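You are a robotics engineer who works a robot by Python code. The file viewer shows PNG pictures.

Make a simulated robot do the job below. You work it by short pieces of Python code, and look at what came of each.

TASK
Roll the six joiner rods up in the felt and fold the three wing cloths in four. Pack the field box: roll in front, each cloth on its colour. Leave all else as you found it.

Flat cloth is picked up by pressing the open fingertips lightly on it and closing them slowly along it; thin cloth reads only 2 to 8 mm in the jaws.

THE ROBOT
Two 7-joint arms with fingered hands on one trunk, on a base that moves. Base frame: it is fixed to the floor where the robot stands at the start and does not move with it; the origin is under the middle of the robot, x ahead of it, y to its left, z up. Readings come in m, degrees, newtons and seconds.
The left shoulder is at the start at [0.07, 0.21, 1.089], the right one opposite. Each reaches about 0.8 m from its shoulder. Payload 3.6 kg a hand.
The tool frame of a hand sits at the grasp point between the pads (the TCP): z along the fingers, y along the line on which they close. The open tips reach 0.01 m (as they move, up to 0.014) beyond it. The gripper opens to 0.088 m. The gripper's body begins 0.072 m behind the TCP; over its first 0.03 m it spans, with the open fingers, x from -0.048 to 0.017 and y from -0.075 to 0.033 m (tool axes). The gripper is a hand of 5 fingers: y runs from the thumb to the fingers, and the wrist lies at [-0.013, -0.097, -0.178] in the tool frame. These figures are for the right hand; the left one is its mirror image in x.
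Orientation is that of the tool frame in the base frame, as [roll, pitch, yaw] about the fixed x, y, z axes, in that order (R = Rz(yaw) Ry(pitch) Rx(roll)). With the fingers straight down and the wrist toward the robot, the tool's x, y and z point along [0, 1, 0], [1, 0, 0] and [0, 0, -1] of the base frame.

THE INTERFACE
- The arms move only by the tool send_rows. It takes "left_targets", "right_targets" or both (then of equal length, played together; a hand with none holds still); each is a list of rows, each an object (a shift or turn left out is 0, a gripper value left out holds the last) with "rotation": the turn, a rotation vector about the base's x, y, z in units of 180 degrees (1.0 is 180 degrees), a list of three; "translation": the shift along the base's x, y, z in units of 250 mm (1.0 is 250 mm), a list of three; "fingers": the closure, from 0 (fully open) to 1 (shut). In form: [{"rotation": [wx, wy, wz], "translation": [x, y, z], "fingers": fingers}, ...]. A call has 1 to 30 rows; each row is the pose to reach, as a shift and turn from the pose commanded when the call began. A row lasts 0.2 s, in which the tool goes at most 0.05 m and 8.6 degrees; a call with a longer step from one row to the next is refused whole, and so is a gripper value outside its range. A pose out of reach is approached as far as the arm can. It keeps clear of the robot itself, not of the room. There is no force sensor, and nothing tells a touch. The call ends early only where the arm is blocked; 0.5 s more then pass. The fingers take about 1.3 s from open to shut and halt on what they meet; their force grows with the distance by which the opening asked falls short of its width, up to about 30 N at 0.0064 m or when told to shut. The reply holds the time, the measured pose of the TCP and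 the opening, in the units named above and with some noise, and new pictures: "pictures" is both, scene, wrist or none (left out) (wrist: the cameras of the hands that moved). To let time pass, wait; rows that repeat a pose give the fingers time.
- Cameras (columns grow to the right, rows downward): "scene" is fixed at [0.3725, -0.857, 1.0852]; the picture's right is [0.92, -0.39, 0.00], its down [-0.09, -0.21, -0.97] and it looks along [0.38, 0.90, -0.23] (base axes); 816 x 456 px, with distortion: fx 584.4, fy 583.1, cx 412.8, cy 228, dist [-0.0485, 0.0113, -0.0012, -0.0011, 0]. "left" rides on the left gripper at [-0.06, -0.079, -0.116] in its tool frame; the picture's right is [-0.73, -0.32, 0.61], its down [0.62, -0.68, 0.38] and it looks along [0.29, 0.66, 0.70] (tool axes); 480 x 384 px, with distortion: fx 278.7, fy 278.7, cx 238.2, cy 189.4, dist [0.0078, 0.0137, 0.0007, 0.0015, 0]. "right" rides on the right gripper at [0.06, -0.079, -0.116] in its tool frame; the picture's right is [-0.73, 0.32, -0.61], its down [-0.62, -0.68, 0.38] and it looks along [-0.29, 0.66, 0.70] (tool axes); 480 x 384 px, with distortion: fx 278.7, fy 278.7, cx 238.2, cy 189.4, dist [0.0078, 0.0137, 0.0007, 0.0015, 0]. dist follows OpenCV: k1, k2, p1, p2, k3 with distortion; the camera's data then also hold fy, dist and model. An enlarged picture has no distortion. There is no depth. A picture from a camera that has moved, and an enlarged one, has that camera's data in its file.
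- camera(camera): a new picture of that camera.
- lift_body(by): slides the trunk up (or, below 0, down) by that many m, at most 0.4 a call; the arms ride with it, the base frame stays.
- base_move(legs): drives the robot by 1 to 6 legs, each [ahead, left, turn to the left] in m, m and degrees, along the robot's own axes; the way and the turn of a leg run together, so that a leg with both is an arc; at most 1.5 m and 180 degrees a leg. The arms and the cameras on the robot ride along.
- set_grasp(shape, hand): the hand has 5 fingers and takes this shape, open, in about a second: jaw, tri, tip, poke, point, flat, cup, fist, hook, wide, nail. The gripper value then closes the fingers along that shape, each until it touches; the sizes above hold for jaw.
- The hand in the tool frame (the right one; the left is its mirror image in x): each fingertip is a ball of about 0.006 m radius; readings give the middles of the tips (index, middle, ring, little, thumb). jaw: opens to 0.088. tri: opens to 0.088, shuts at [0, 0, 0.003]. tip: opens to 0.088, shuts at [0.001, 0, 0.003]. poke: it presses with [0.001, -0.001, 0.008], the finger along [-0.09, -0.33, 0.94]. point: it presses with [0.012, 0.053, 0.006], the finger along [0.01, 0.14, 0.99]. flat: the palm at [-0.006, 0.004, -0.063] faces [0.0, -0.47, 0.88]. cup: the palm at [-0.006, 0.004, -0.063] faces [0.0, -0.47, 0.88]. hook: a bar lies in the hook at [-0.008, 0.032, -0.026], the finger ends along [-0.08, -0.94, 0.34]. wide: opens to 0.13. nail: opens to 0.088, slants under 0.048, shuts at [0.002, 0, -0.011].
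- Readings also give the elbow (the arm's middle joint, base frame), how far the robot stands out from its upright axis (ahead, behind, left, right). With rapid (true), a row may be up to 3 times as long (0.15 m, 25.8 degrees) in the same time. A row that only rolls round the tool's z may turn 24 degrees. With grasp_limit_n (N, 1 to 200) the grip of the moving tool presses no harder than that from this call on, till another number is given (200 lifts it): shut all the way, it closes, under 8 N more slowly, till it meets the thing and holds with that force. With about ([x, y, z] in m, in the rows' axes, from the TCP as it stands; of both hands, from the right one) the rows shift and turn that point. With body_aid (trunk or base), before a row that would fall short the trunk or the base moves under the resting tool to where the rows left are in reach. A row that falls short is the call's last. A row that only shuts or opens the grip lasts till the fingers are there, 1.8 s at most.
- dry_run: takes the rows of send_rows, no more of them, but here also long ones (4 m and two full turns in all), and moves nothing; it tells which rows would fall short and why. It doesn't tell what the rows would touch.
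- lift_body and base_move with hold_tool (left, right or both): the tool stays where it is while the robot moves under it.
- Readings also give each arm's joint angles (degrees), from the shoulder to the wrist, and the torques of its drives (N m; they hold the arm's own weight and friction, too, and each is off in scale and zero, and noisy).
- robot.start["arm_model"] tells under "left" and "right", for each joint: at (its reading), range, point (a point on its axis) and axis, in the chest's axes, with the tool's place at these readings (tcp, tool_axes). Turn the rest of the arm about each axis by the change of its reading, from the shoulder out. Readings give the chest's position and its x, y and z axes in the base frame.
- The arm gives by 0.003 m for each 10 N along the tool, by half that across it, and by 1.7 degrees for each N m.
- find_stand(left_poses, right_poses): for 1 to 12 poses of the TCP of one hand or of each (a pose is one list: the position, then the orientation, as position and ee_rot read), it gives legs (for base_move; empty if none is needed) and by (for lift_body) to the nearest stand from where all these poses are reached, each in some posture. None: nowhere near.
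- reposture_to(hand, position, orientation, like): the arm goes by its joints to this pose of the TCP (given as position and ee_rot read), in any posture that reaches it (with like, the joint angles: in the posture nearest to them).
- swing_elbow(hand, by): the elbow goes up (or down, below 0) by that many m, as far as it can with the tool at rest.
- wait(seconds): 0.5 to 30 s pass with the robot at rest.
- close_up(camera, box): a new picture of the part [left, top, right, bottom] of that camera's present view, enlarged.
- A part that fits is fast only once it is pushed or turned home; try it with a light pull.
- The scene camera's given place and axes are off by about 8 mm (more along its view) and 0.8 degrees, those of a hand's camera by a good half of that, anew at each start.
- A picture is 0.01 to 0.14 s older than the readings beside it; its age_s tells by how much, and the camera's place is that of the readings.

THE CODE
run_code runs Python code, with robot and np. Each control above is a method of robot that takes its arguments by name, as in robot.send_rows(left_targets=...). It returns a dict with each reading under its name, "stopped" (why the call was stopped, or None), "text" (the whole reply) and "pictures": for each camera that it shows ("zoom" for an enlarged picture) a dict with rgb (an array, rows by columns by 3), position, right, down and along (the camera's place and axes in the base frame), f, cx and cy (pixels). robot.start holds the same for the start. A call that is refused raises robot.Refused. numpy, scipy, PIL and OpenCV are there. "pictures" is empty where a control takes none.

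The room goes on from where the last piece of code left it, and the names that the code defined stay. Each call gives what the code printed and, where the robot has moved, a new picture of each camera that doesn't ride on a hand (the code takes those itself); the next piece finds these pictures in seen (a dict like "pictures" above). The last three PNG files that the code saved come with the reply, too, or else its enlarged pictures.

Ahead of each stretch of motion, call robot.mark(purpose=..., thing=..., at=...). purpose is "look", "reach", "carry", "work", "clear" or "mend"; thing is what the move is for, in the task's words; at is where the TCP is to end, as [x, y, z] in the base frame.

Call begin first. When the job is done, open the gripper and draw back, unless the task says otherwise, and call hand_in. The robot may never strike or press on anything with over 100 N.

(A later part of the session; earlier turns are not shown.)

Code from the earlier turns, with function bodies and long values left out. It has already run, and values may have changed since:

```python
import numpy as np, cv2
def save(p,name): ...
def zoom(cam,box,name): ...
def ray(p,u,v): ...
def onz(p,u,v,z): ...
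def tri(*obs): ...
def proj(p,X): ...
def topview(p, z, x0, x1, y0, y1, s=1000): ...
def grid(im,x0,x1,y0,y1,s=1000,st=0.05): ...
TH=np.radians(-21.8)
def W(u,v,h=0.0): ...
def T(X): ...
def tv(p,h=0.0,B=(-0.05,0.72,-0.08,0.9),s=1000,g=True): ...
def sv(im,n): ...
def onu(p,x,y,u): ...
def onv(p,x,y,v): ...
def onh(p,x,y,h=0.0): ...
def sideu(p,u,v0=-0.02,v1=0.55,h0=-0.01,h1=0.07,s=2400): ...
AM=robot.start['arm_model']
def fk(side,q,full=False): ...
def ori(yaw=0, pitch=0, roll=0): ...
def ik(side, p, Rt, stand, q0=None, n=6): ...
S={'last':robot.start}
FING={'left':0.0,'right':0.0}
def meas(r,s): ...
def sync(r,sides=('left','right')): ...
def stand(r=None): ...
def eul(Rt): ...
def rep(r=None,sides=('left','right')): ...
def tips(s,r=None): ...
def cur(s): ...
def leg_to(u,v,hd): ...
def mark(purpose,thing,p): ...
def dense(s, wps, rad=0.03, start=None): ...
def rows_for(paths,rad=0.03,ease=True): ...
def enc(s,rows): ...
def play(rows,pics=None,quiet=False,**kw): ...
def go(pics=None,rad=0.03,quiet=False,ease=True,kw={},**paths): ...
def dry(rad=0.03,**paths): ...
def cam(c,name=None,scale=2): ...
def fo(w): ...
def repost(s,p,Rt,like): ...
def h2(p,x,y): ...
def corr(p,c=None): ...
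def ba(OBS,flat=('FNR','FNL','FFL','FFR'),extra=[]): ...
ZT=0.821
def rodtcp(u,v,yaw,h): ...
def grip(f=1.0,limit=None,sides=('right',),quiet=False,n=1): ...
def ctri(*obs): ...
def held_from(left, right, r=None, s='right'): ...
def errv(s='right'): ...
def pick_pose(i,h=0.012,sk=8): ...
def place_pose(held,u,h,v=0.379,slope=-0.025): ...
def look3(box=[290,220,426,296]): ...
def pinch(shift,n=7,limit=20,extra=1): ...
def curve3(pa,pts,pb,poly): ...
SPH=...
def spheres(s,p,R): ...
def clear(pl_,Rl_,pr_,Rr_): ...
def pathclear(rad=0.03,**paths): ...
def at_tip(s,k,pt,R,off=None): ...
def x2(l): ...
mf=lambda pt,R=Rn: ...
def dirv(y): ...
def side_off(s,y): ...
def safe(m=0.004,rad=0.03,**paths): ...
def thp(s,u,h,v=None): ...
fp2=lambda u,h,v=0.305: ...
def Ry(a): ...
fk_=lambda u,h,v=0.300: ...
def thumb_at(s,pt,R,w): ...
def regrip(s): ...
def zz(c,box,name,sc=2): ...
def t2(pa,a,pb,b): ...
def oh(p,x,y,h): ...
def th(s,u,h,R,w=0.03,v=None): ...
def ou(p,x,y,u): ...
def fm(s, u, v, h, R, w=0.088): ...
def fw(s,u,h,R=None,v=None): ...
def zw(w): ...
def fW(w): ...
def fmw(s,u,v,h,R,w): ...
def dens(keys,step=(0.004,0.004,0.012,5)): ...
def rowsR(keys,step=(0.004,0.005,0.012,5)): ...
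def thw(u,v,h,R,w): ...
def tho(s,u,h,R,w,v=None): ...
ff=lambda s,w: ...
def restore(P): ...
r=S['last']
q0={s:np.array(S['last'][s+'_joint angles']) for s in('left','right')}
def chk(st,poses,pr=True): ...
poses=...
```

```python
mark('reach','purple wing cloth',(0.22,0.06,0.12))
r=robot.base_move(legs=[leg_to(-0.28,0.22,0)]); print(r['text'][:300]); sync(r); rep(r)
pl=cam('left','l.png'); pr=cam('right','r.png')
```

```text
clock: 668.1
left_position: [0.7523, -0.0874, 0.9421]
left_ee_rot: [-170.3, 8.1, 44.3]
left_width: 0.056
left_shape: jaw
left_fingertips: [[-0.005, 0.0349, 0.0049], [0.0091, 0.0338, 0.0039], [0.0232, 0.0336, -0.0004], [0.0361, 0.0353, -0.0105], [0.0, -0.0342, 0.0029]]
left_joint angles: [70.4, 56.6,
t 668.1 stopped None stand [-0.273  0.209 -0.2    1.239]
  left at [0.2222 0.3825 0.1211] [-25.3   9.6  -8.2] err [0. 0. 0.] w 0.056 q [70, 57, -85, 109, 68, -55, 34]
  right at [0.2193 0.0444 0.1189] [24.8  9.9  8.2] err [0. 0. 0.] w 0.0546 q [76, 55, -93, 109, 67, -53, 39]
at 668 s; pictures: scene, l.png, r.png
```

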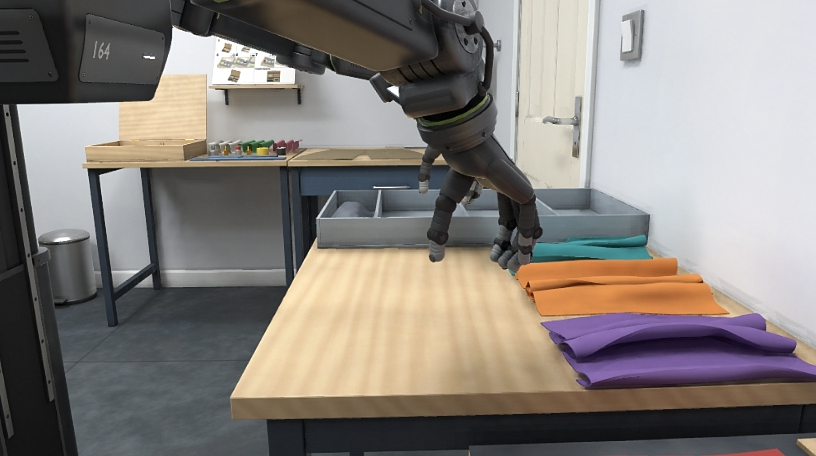

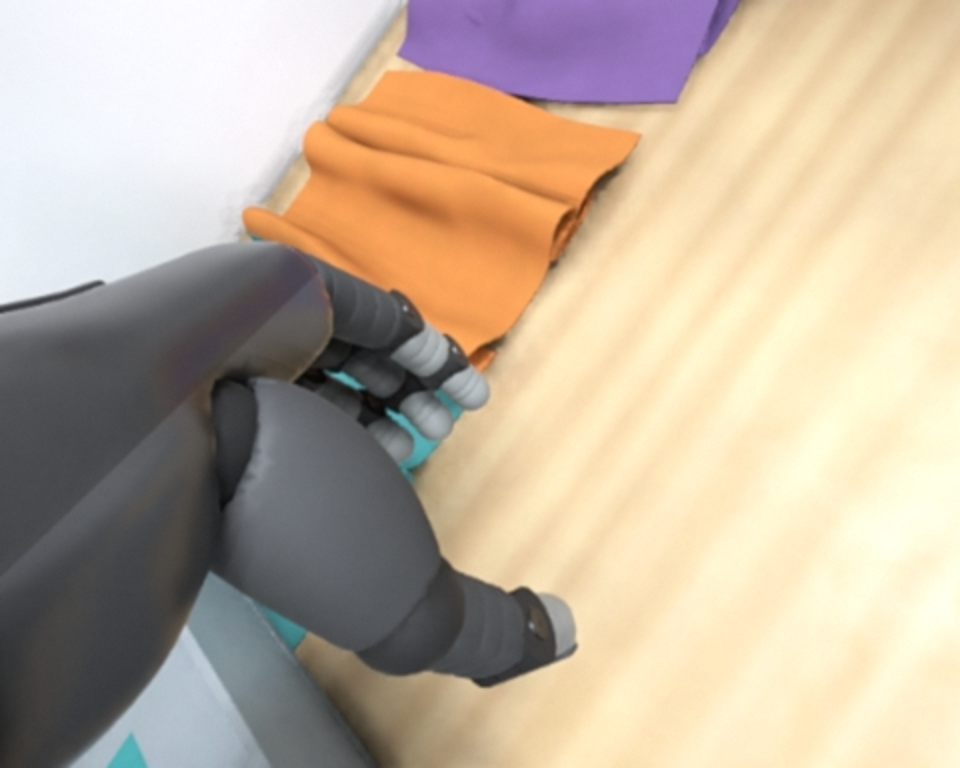

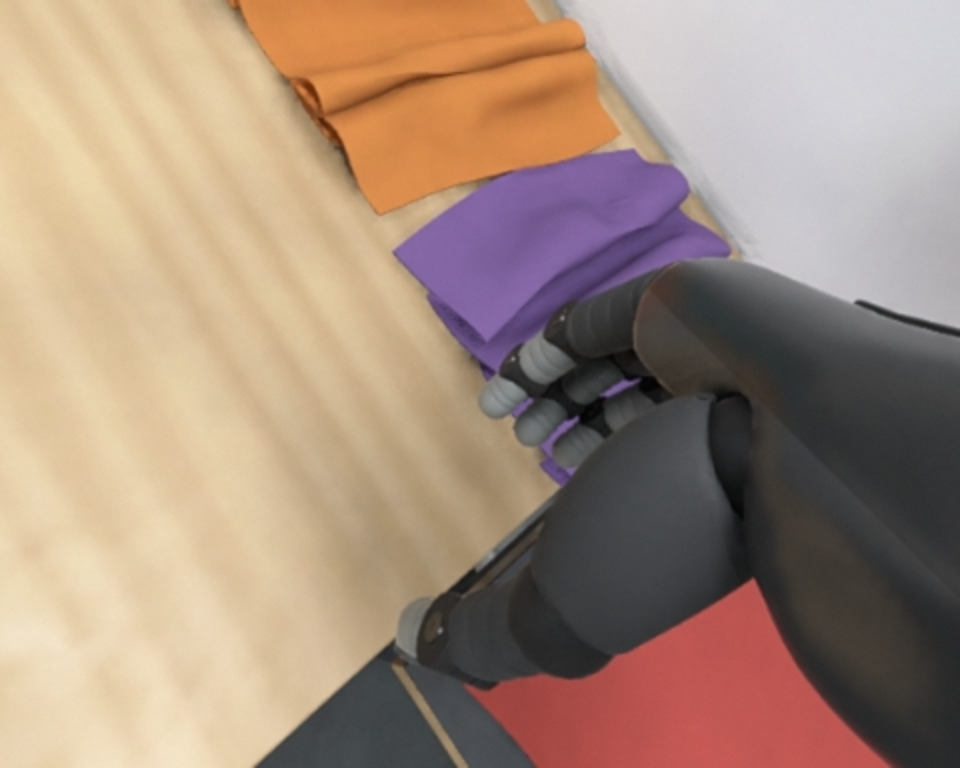

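```python
zr=zz('right',[180,100,330,250],'z1.png')
zl=zz('left',[220,0,380,200],'z2.png')
a=tv(corr(pr),0.004,(0.26,0.62,-0.04,0.40),1800); b=tv(corr(pl),0.004,(0.26,0.62,0.08,0.52),1800)
sv(np.hstack([b,a]),'tv.png')
```

```text
at 668 s; pictures: z1.png, z2.png, tv.png
```

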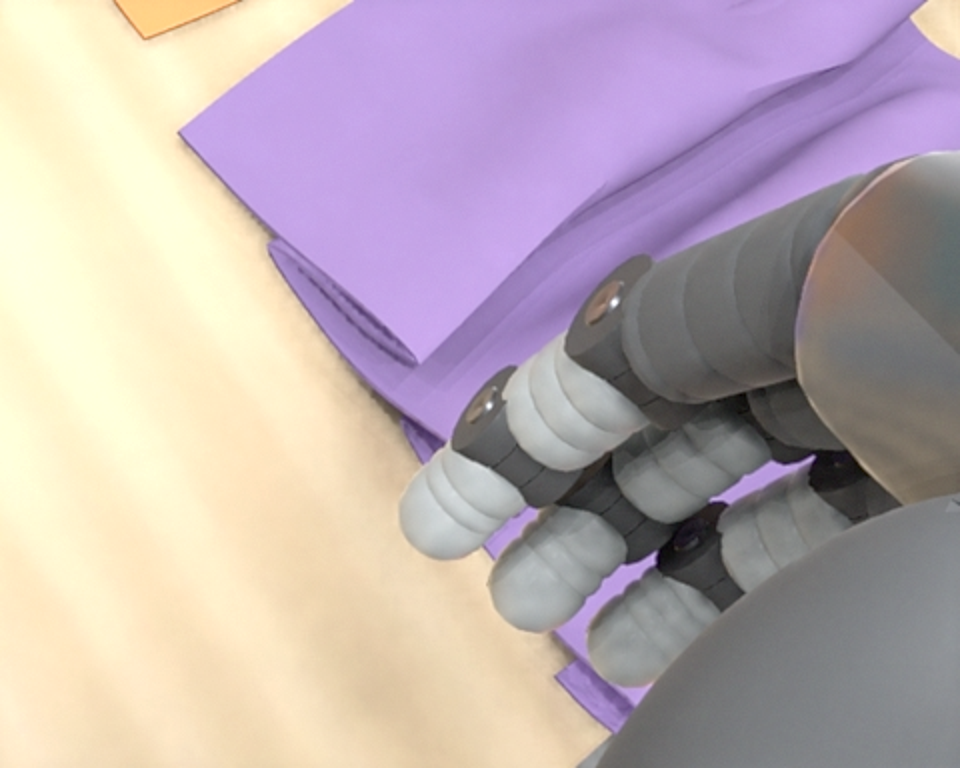

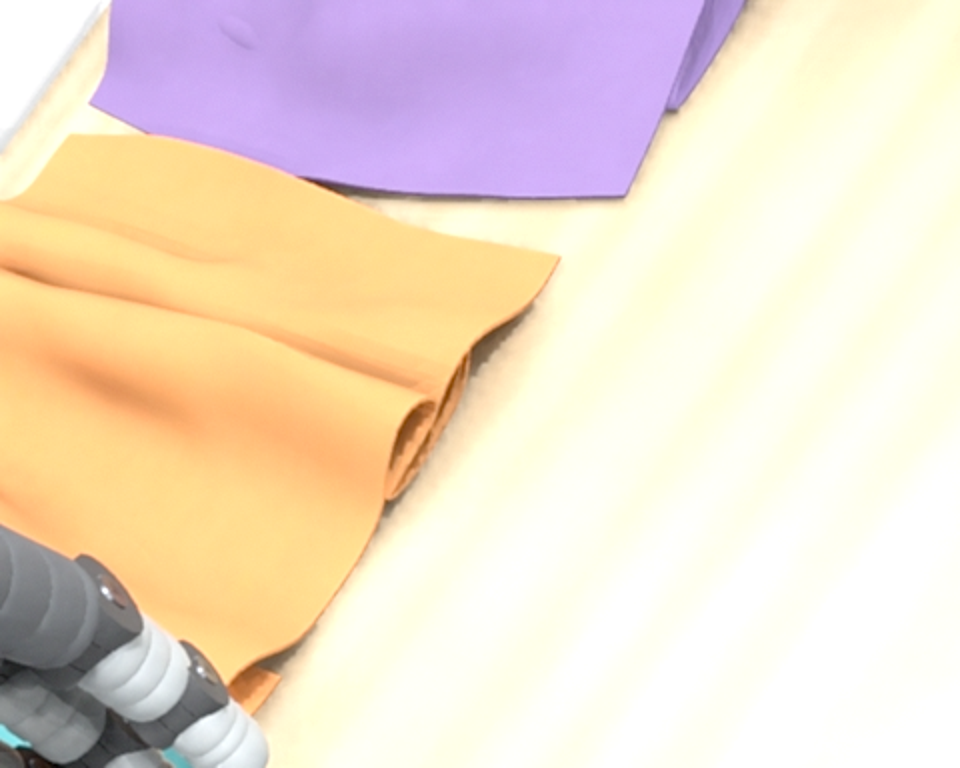

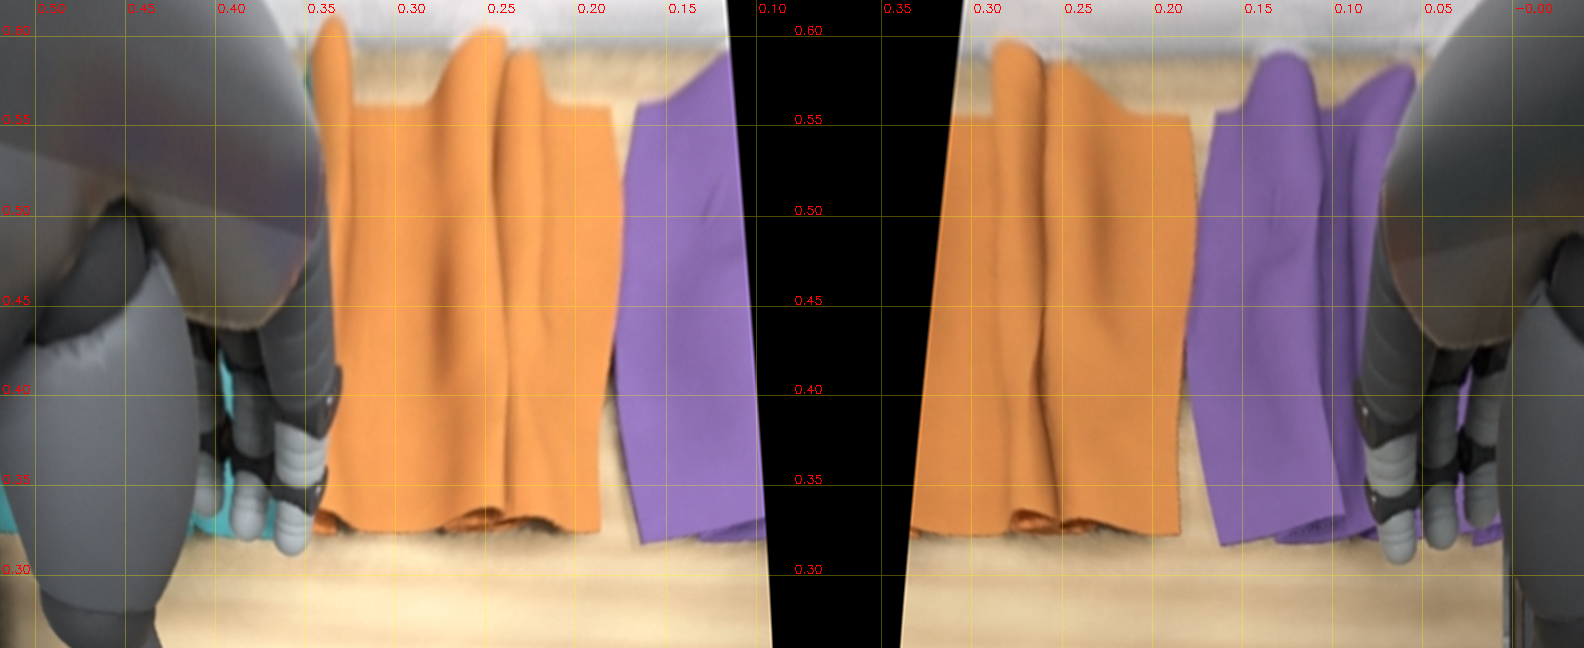

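```python
RLp=ori(-8,-2,0); RRp=ori(76,0,0)
P=dict(left=[((0.30,0.24,0.11),None,fo(0.045)),((0.348,0.150,0.05),RLp,fo(0.04))],
       right=[((0.27,0.03,0.10),ori(50,5,4),None),((0.325,0.022,0.055),RRp,fo(0.04))])
print(clear((0.352,0.149,0.007),RLp,(0.335,0.02,0.007),RRp), clear((0.34,0.149,0.007),RLp,(0.335,0.04,0.007),RRp))
r=dry(left=P['left']+[((0.352,0.149,0.007),None,None)],right=P['right']+[((0.335,0.02,0.007),None,None)])
safe(**P)
```

```text
(np.float64(0.067), (np.int64(5), np.int64(5))) (np.float64(0.046), (np.int64(5), np.int64(5)))
10 rows: every row is in reach
left fingertips at the last pose, as now bent (base frame): [[0.813, -0.373, 0.825], [0.819, -0.36, 0.826], [0.827, -0.349, 0.829], [0.834, -0.338, 0.839], [0.756, -0.335, 0.824]]
right fingertips at the last pose, as now bent (base frame): [[0.738, -0.435, 0.826], [0.751, -0.443, 0.826], [0.761, -0.451, 0.829], [0.771, -0.458, 0.839], [0.702, -0.493, 0.827]]
clear 0.066
at 668 s; pictures: scene
```

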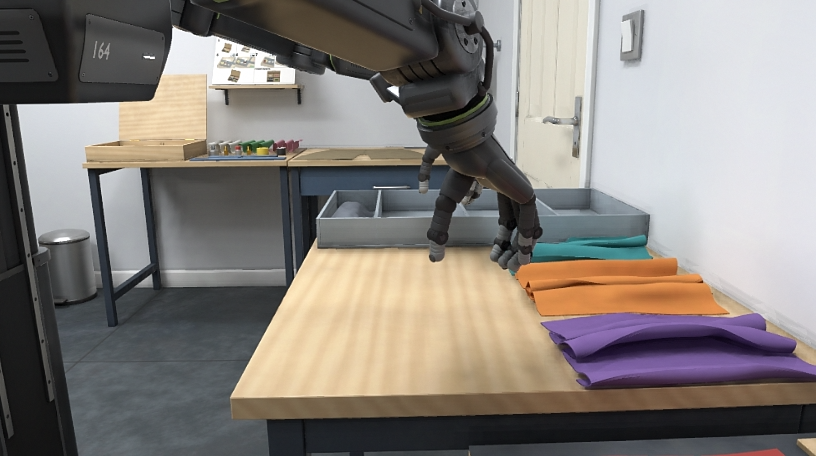

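```python
mark('reach','purple wing cloth',(0.335,0.02,0.007))
r=robot.set_grasp(shape='jaw',hand='right'); S['last']=r; FING['right']=0.0
go(**P)
pl=cam('left'); pr=cam('right','r.png')
zr=zz('right',[150,130,350,330],'z1.png')
zs=zz('scene',[520,290,680,400],'z2.png')
print(tips('left'),tips('right'))
```

```text
t 672.3 stopped None stand [-0.273  0.209 -0.2    1.239]
  left at [0.3486 0.1488 0.0496] [-8.1 -2.1  0.3] err [ 0.6 -1.2 -0.4] w 0.0398 q [67, 4, -90, 61, 34, -57, 66]
  right at [0.3247 0.023  0.0553] [76.2  0.   0.1] err [-0.3  1.   0.3] w 0.0394 q [66, 35, -80, 58, 110, -57, -68]
[[0.3728 0.1408 0.0462]
 [0.3753 0.1538 0.0467]
 [0.3789 0.1676 0.05  ]
 [0.3809 0.1812 0.0609]
 [0.3223 0.1525 0.0454]] [[ 0.3266  0.05    0.0526]
 [ 0.3397  0.0456  0.0519]
 [ 0.3539  0.0444  0.0555]
 [ 0.3668  0.0416  0.0655]
 [ 0.318  -0.0017  0.0524]]
at 672 s; pictures: scene, r.png, z1.png, z2.png
```

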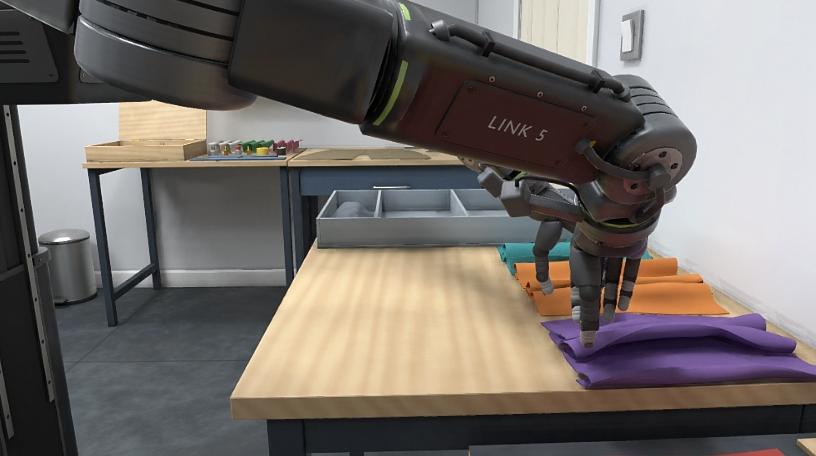

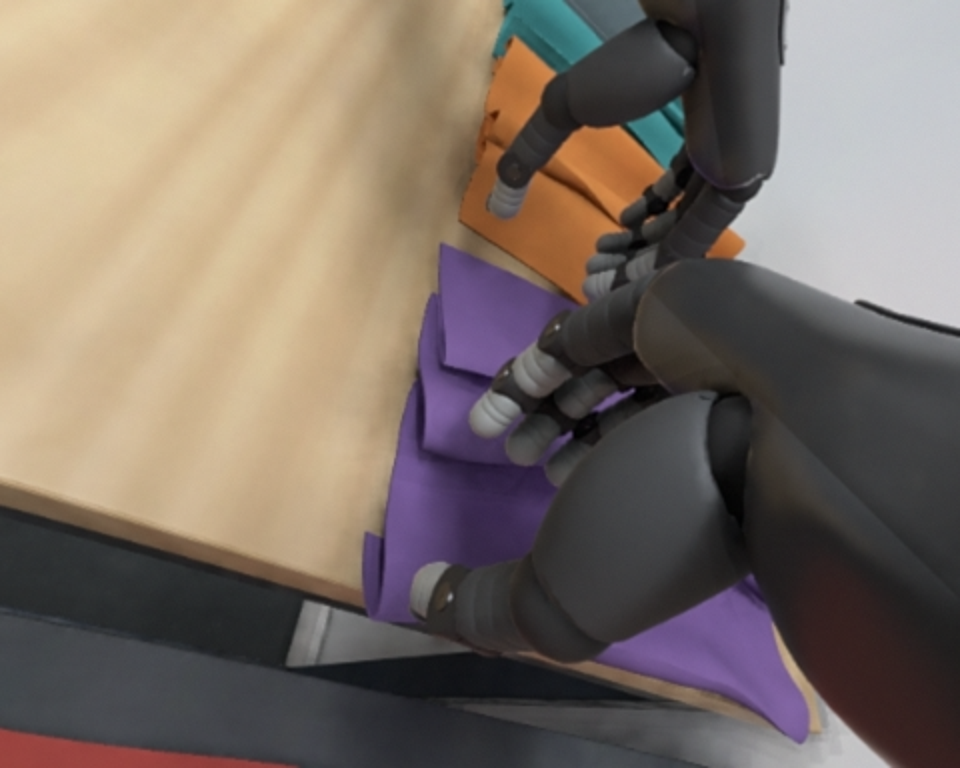

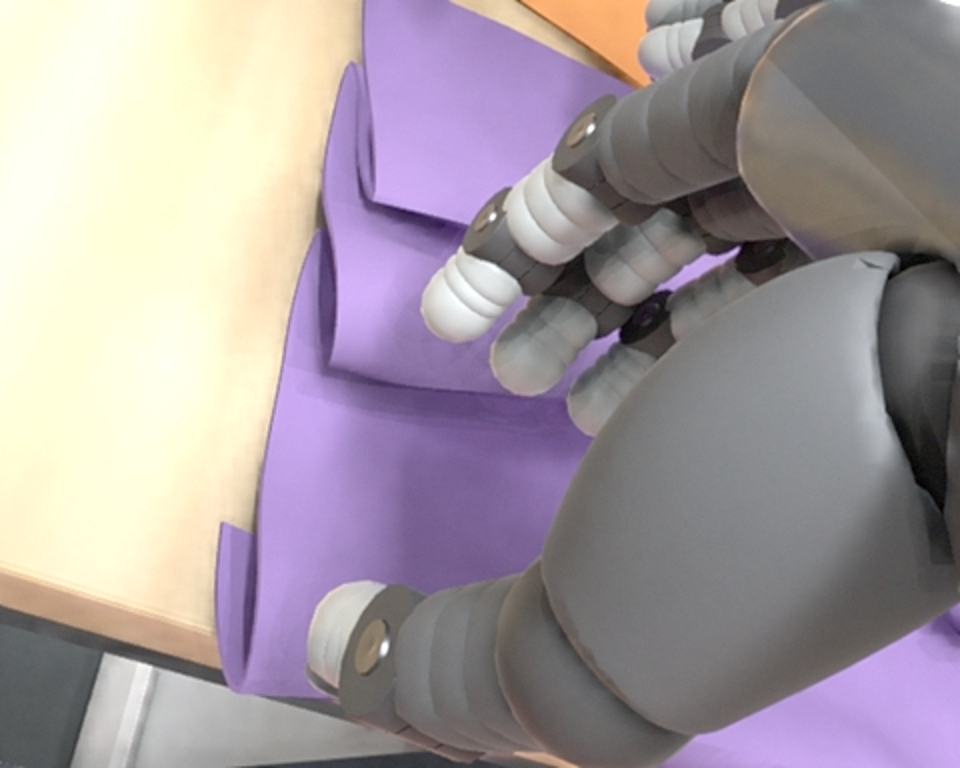

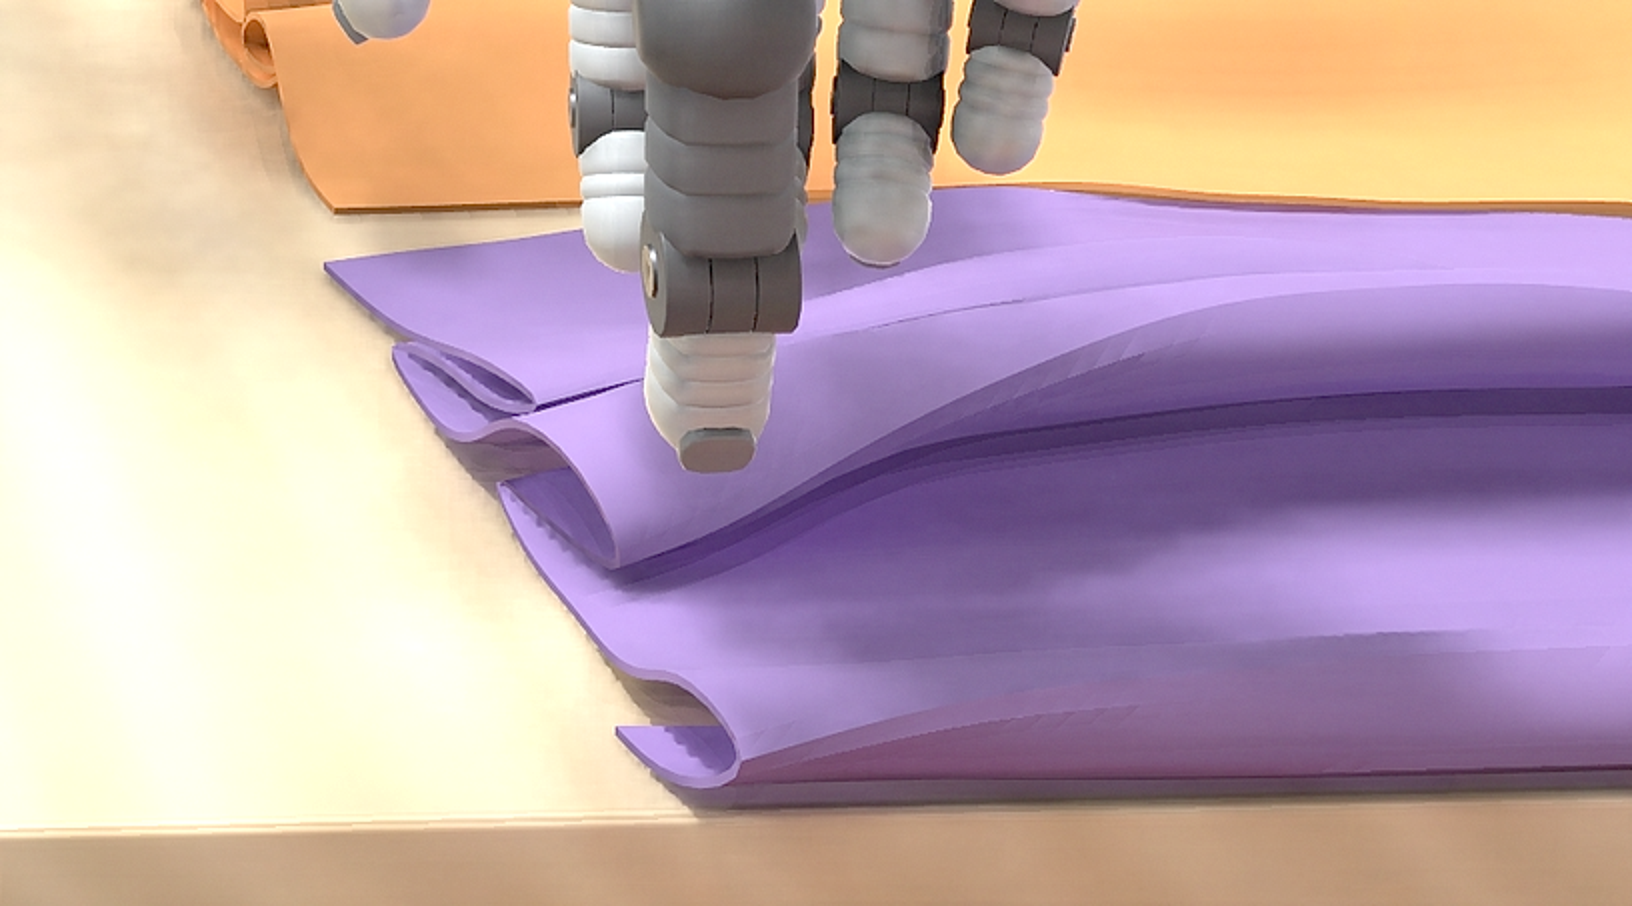

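```python
for n,a,b in [('corner',(222,523),(618,730)),('loop tip',(240,692),(738,765)),('pleat2 tip',(330,368),(615,565)),('pleat2 in',(318,232),(503,483)),('flap fold',(372,200),(535,407)),('flap in',(352,63),(395,347))]:
    print(n,t2(zr,a,zs,b),oh(zr,*a,0.004))
print('edge',oh(zr,100,592,0),oh(zr,10,568,0),oh(zs,600,815,0),oh(zs,100,827,0))
print('L corner',oh(pr,441,244,0.001),oh(zs,325,265,0.001))
for k,t in enumerate(tips('right')): print(k,np.round(proj(corr(zs),W(*t))[0]*2),np.round(proj(corr(zr),W(*t))[0]*2))
```

```text
corner (array([0.3186, 0.0204, 0.0034]), np.float64(0.0012)) [0.319  0.0202 0.004 ]
loop tip (array([ 0.3237, -0.0063,  0.0133]), np.float64(0.0021)) [ 0.3294 -0.0044  0.004 ]
pleat2 tip (array([0.3285, 0.0529, 0.0088]), np.float64(0.0032)) [0.3327 0.0558 0.004 ]
pleat2 in (array([0.3218, 0.0816, 0.0061]), np.float64(0.0012)) [0.3233 0.0832 0.004 ]
flap fold (array([0.3282, 0.09  , 0.013 ]), np.float64(0.0019)) [0.3339 0.0974 0.004 ]
flap in (array([0.3201, 0.1289, 0.0047]), np.float64(0.0019)) [0.3215 0.1297 0.004 ]
edge [0.3036 0.0047 0.    ] [0.2891 0.0041 0.    ] [0.312  0.0067 0.    ] [0.2549 0.0056 0.    ]
L corner [0.3203 0.1634 0.001 ] [0.3186 0.1671 0.001 ]
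0 [[640. 234.]] [[454. 292.]]
1 [[760. 252.]] [[512. 351.]]
2 [[884. 226.]] [[592. 384.]]
3 [[1007.  154.]] [[694. 412.]]
4 [[704. 415.]] [[347. 612.]]
at 672 s; pictures: none, as the robot has not moved
```

```python
RRp=ori(85,3,0)
P=dict(left=[((0.354,0.1495,0.02),None,None,0.02),((0.354,0.1495,0.0078),None,None,0.007)],
       right=[((0.338,0.010,0.028),RRp,None,0.02),((0.338,0.010,0.0095),None,None,0.007)])
go(**P,ease=False)
print(tips('left'),tips('right'))
zr=zz('right',[150,130,350,330],'z1.png')
zs=zz('scene',[520,290,680,400],'z2.png')
zl=zz('left',[130,130,330,330],'z3.png')
```

```text
t 674.1 stopped None stand [-0.273  0.209 -0.2    1.24 ]
  left at [0.354  0.1485 0.0094] [-8.2 -1.8  0.1] err [-0.  -1.   1.6] w 0.0398 q [64, -1, -92, 50, 33, -50, 65]
  right at [0.3372 0.0113 0.0114] [85.1  2.9  0. ] err [-0.8  1.3  1.9] w 0.0392 q [65, 21, -78, 29, 112, -67, -90]
[[0.3782 0.1404 0.0059]
 [0.3807 0.1534 0.0063]
 [0.3844 0.1672 0.0096]
 [0.3864 0.1809 0.0204]
 [0.3285 0.1519 0.0065]] [[ 0.3349  0.0382  0.0074]
 [ 0.3485  0.0358  0.0067]
 [ 0.3628  0.0369  0.0102]
 [ 0.376   0.0367  0.0203]
 [ 0.3344 -0.0142  0.0098]]
at 674 s; pictures: scene, z1.png, z2.png, z3.png
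```

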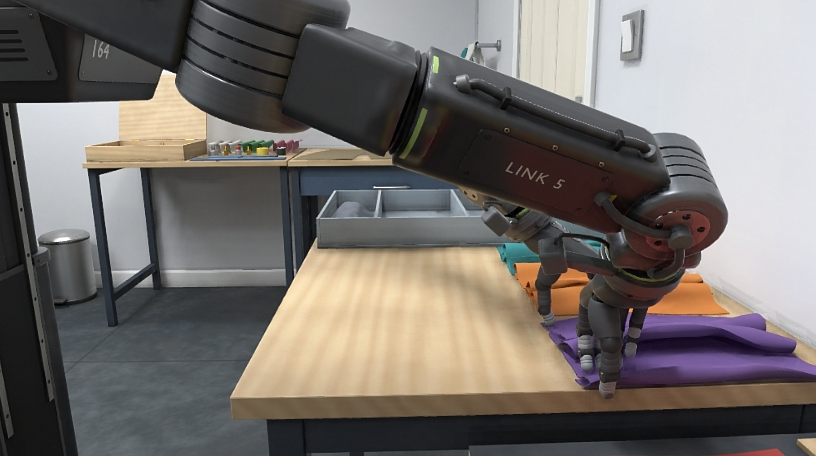

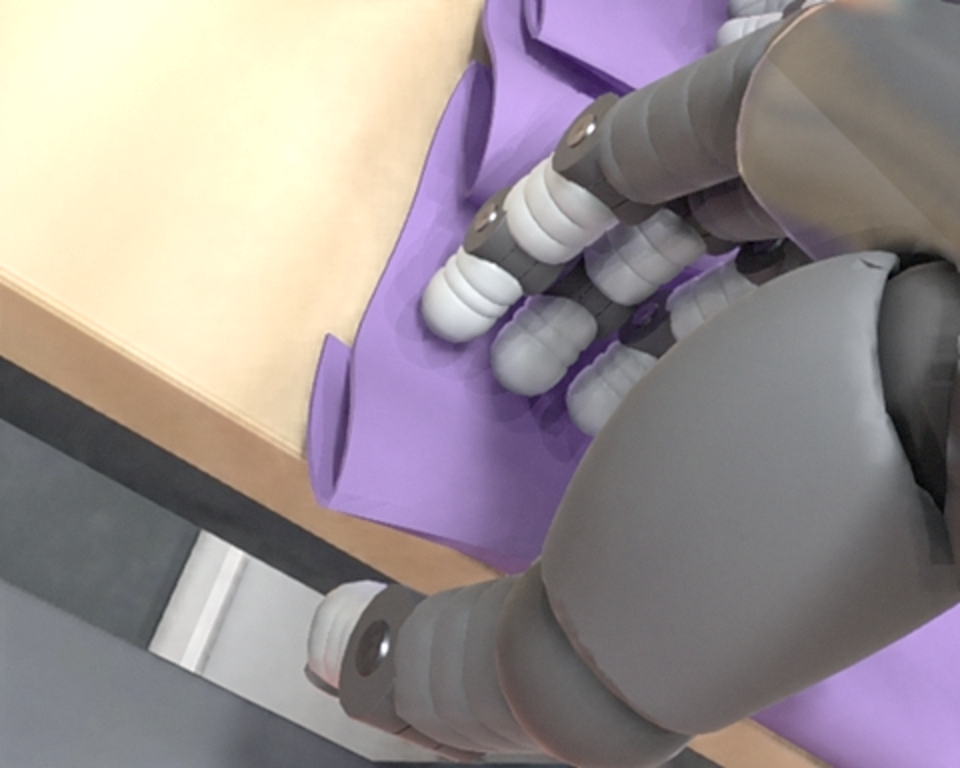

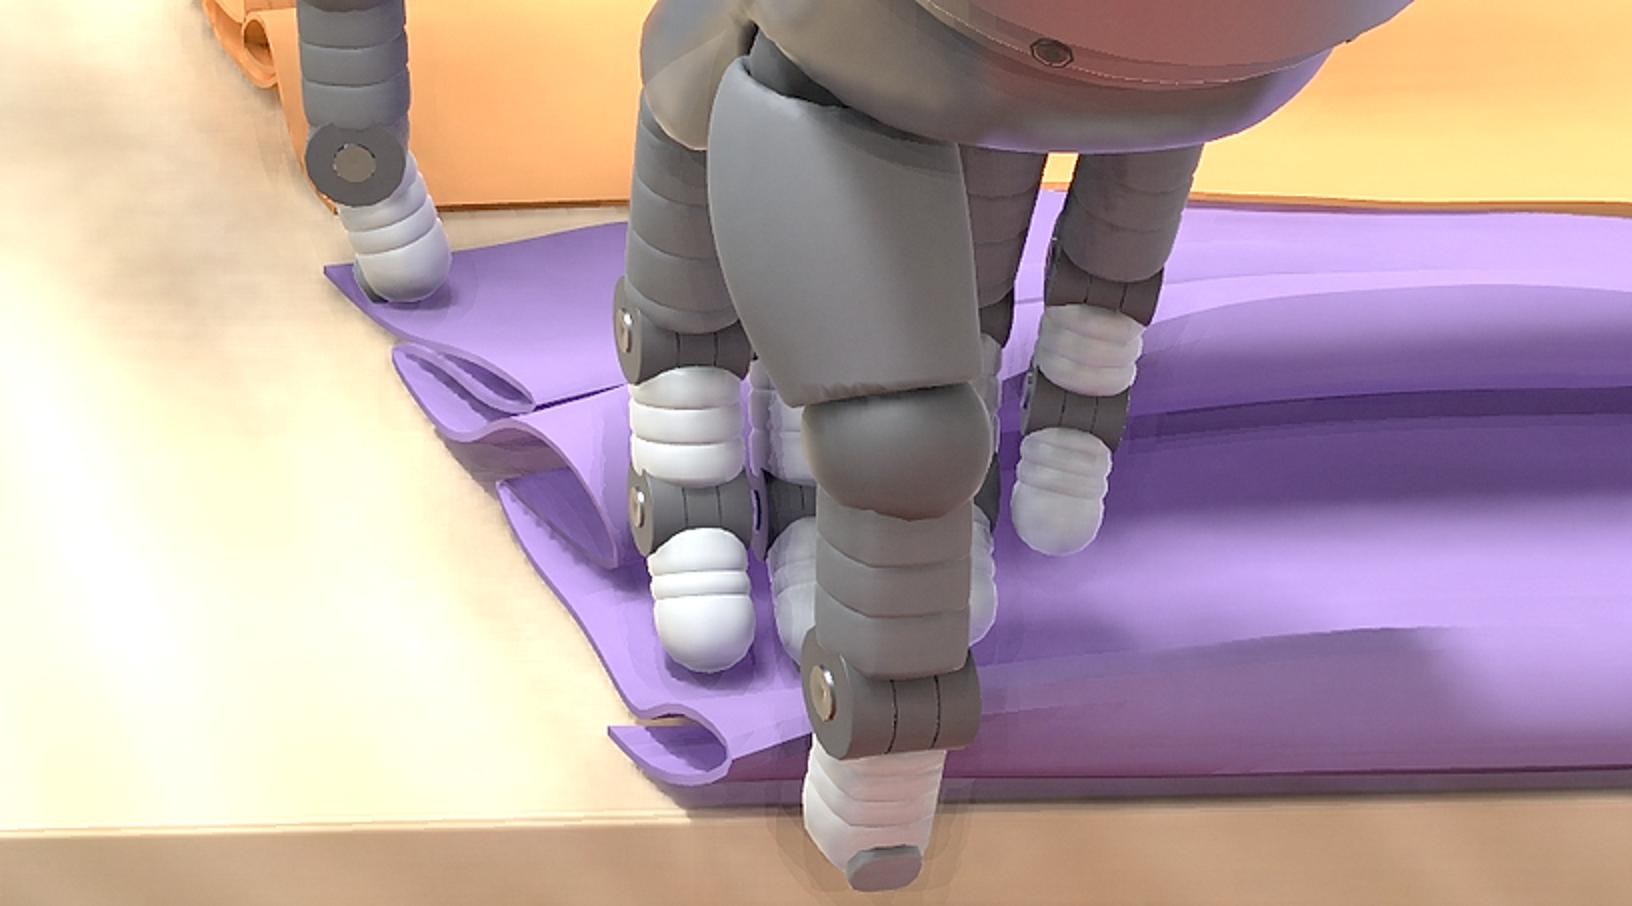

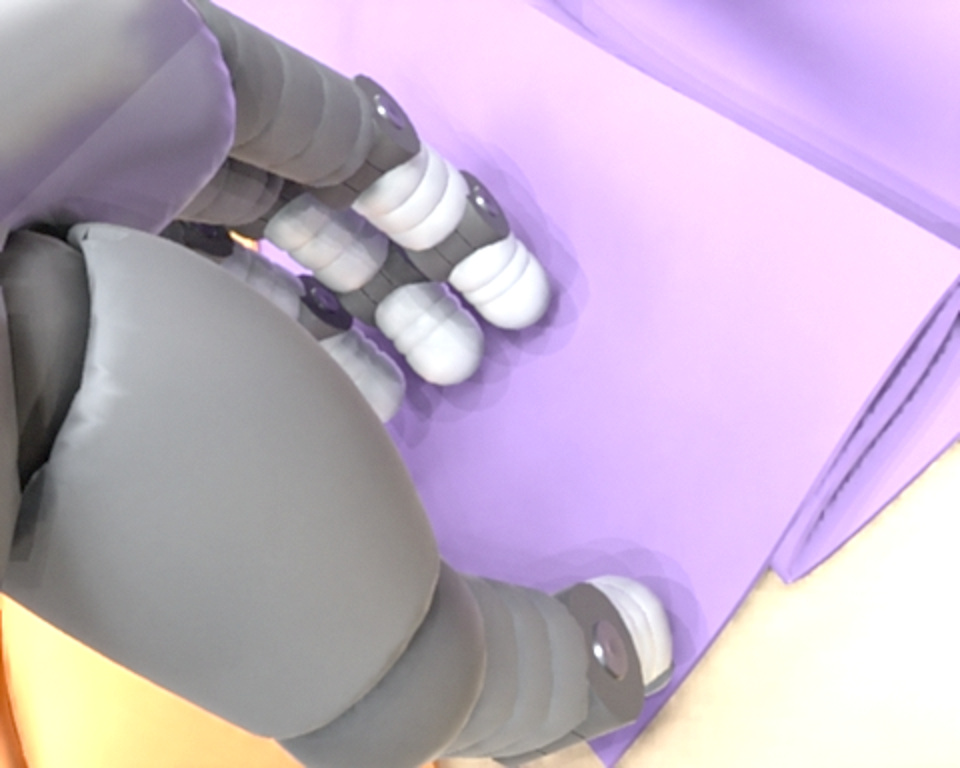

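```python
pinch({'left':(0,0,0),'right':np.array([0.002,0.018,-0.001])},n=9,limit=20)
zr=zz('right',[150,130,350,330],'z1.png')
zs=zz('scene',[520,290,680,400],'z2.png')
zl=zz('left',[130,130,330,330],'z3.png')
```

```text
t 676.8 stopped None stand [-0.273  0.209 -0.2    1.24 ]
  left at [0.354  0.1487 0.009 ] [-8.1 -2.3  0.1] err [-0.  -0.8  1.2] w 0.0053 q [64, -1, -92, 50, 33, -50, 66]
  right at [0.3417 0.0284 0.0114] [85.1  2.9  0. ] err [1.7 0.4 2.9] w 0.0096 q [65, 18, -78, 26, 112, -67, -90]
at 678 s; pictures: scene, z1.png, z2.png, z3.png
```

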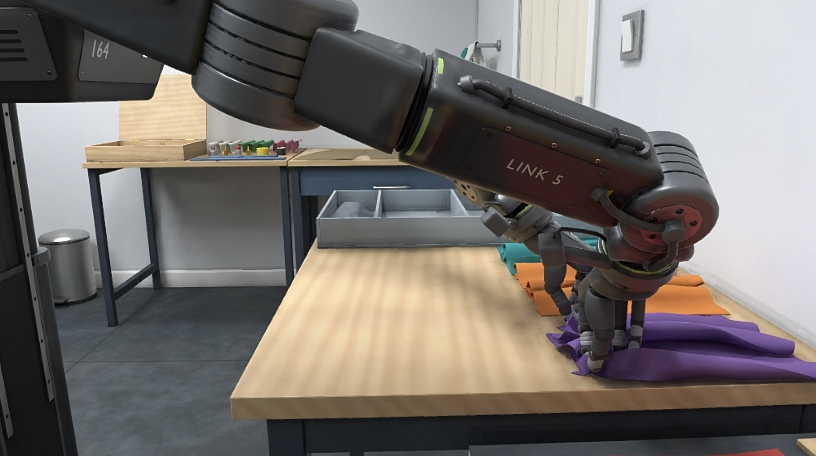

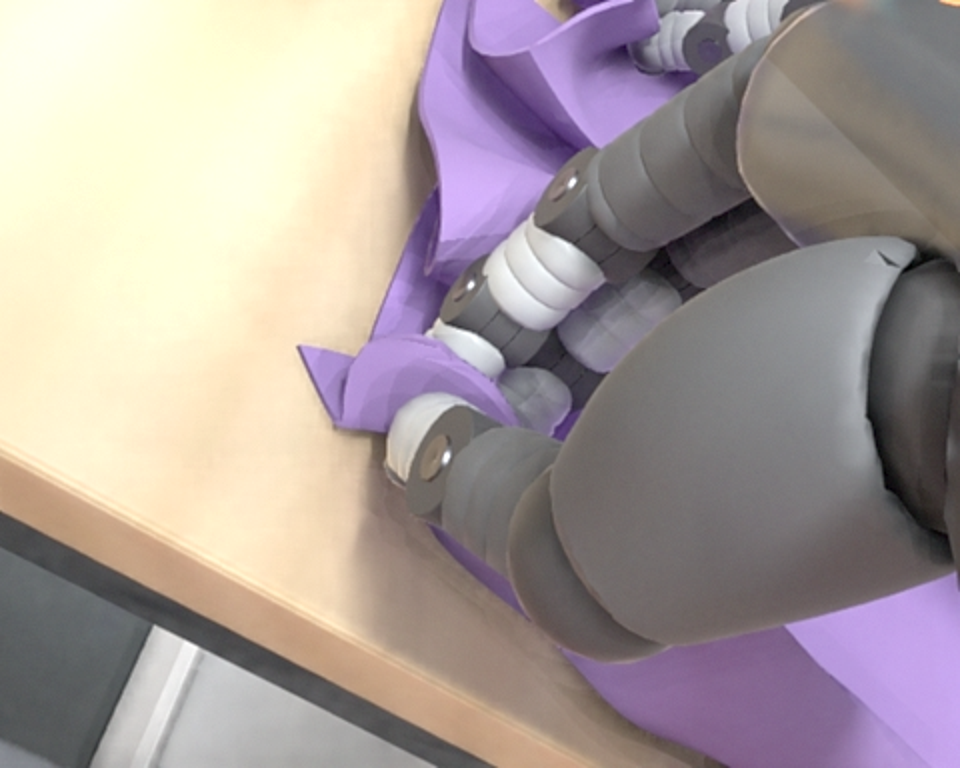

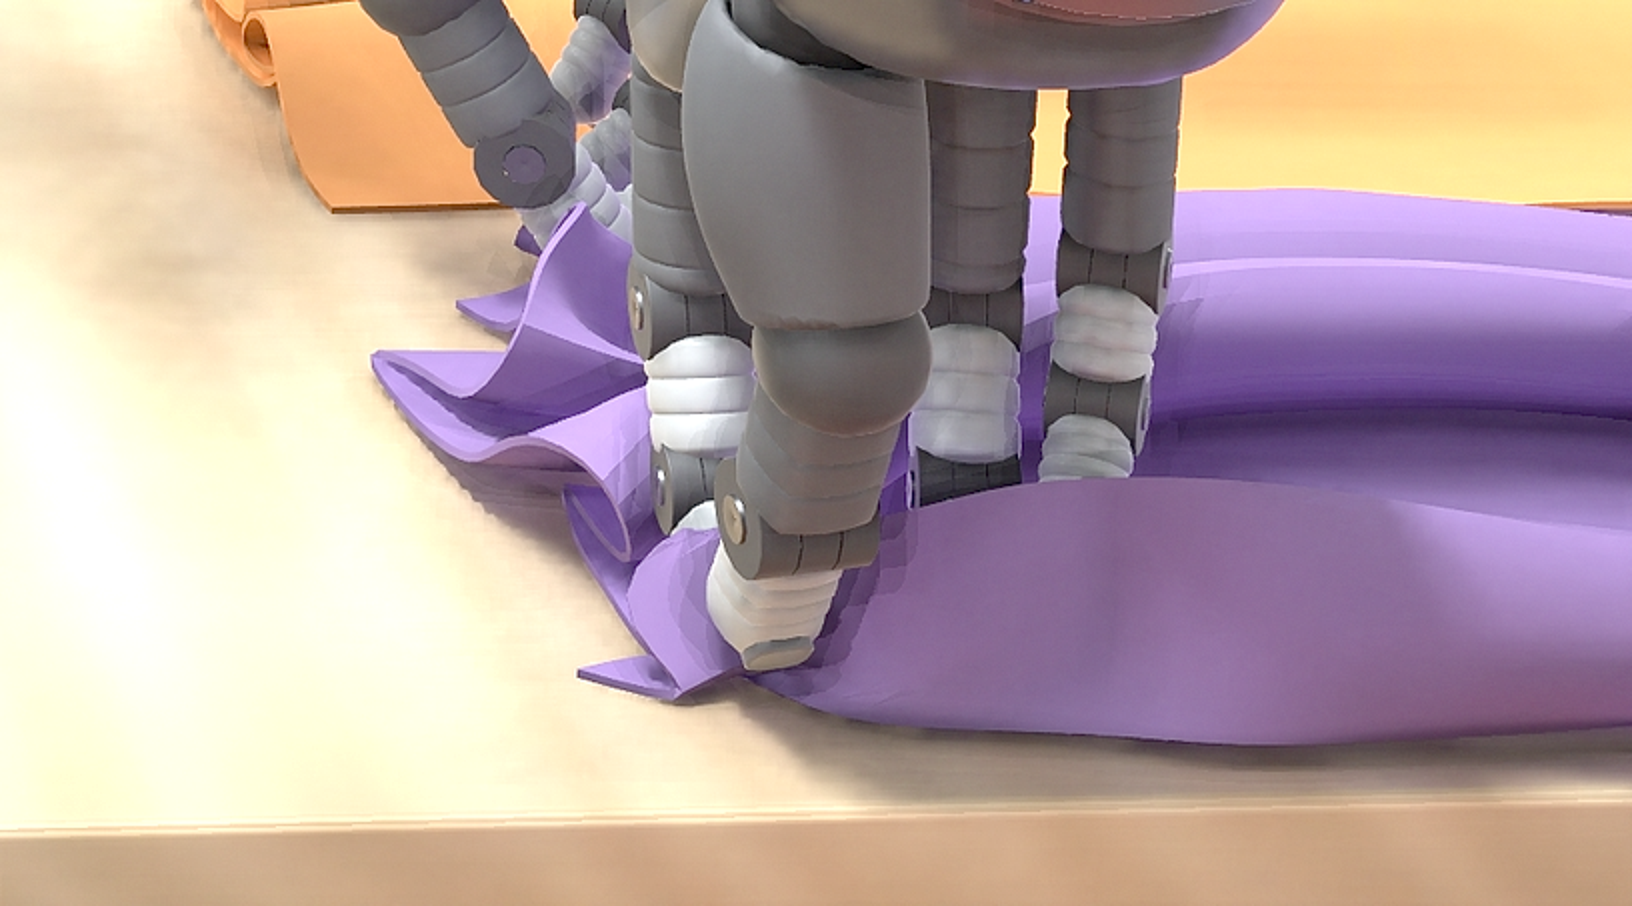

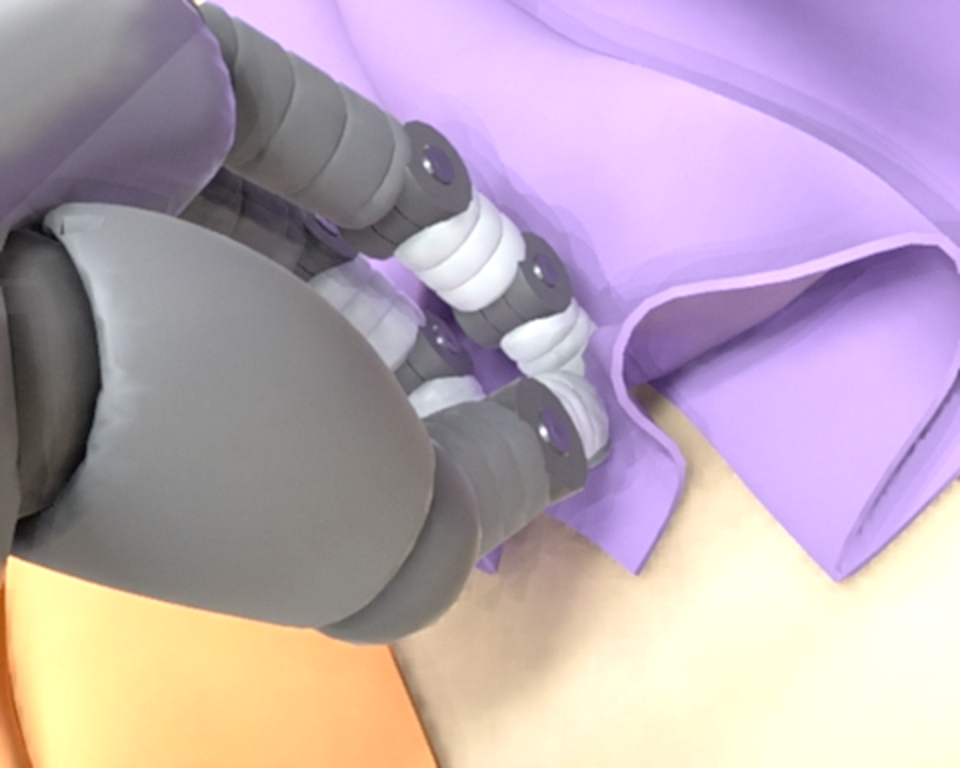

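```python
print(S['last']['left_fingertips'],S['last']['right_fingertips'])
mark('work','purple wing cloth',(0.06,0.08,0.012))
P=dict(left=[((0.348,0.149,0.035),None,None,0.015),((0.315,0.17,0.09),ori(-15,-2,0),None,0.03)],
       right=[((0.335,0.028,0.035),None,None,0.015),((0.30,0.035,0.09),ori(80,0,0),None,0.03)])
safe(**P); go(**P)
print(S['last']['left_fingertips'],S['last']['right_fingertips'])
pr=cam('right','r.png');pl=cam('left','l.png')
zs=zz('scene',[470,220,770,400],'z2.png')
```

```text
[[-0.0052, 0.0101, 0.0041], [0.0093, 0.0097, 0.0034], [0.0226, 0.0039, 0.0], [0.0362, 0.0056, -0.01], [-0.0028, -0.0001, -0.0006]] [[0.0044, 0.0114, 0.0026], [-0.0089, 0.0107, 0.0029], [-0.0227, 0.0067, 0.0009], [-0.0357, 0.0088, -0.0109], [0.0016, 0.0007, -0.0018]]
clear 0.053
t 679.5 stopped None stand [-0.273  0.209 -0.2    1.239]
  left at [0.3149 0.171  0.0901] [-15.   -2.    0.5] err [-0.1  1.   0.1] w 0.0036 q [71, 14, -91, 81, 37, -61, 65]
  right at [0.2998 0.0351 0.0917] [80.1 -0.   0.1] err [-0.2  0.1  1.7] w 0.0063 q [69, 41, -83, 71, 110, -58, -62]
[[-0.0085, 0.0082, 0.0034], [0.0098, 0.0057, 0.0022], [0.0234, 0.0024, -0.0003], [0.0354, 0.005, -0.0101], [-0.0046, -0.0004, -0.0005]] [[0.006, 0.0112, 0.0032], [-0.0109, 0.0071, 0.0019], [-0.0231, 0.0057, 0.0013], [-0.0346, 0.006, -0.0106], [0.0039, 0.0007, -0.0011]]
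at 680 s; pictures: scene, r.png, l.png, z2.png
```

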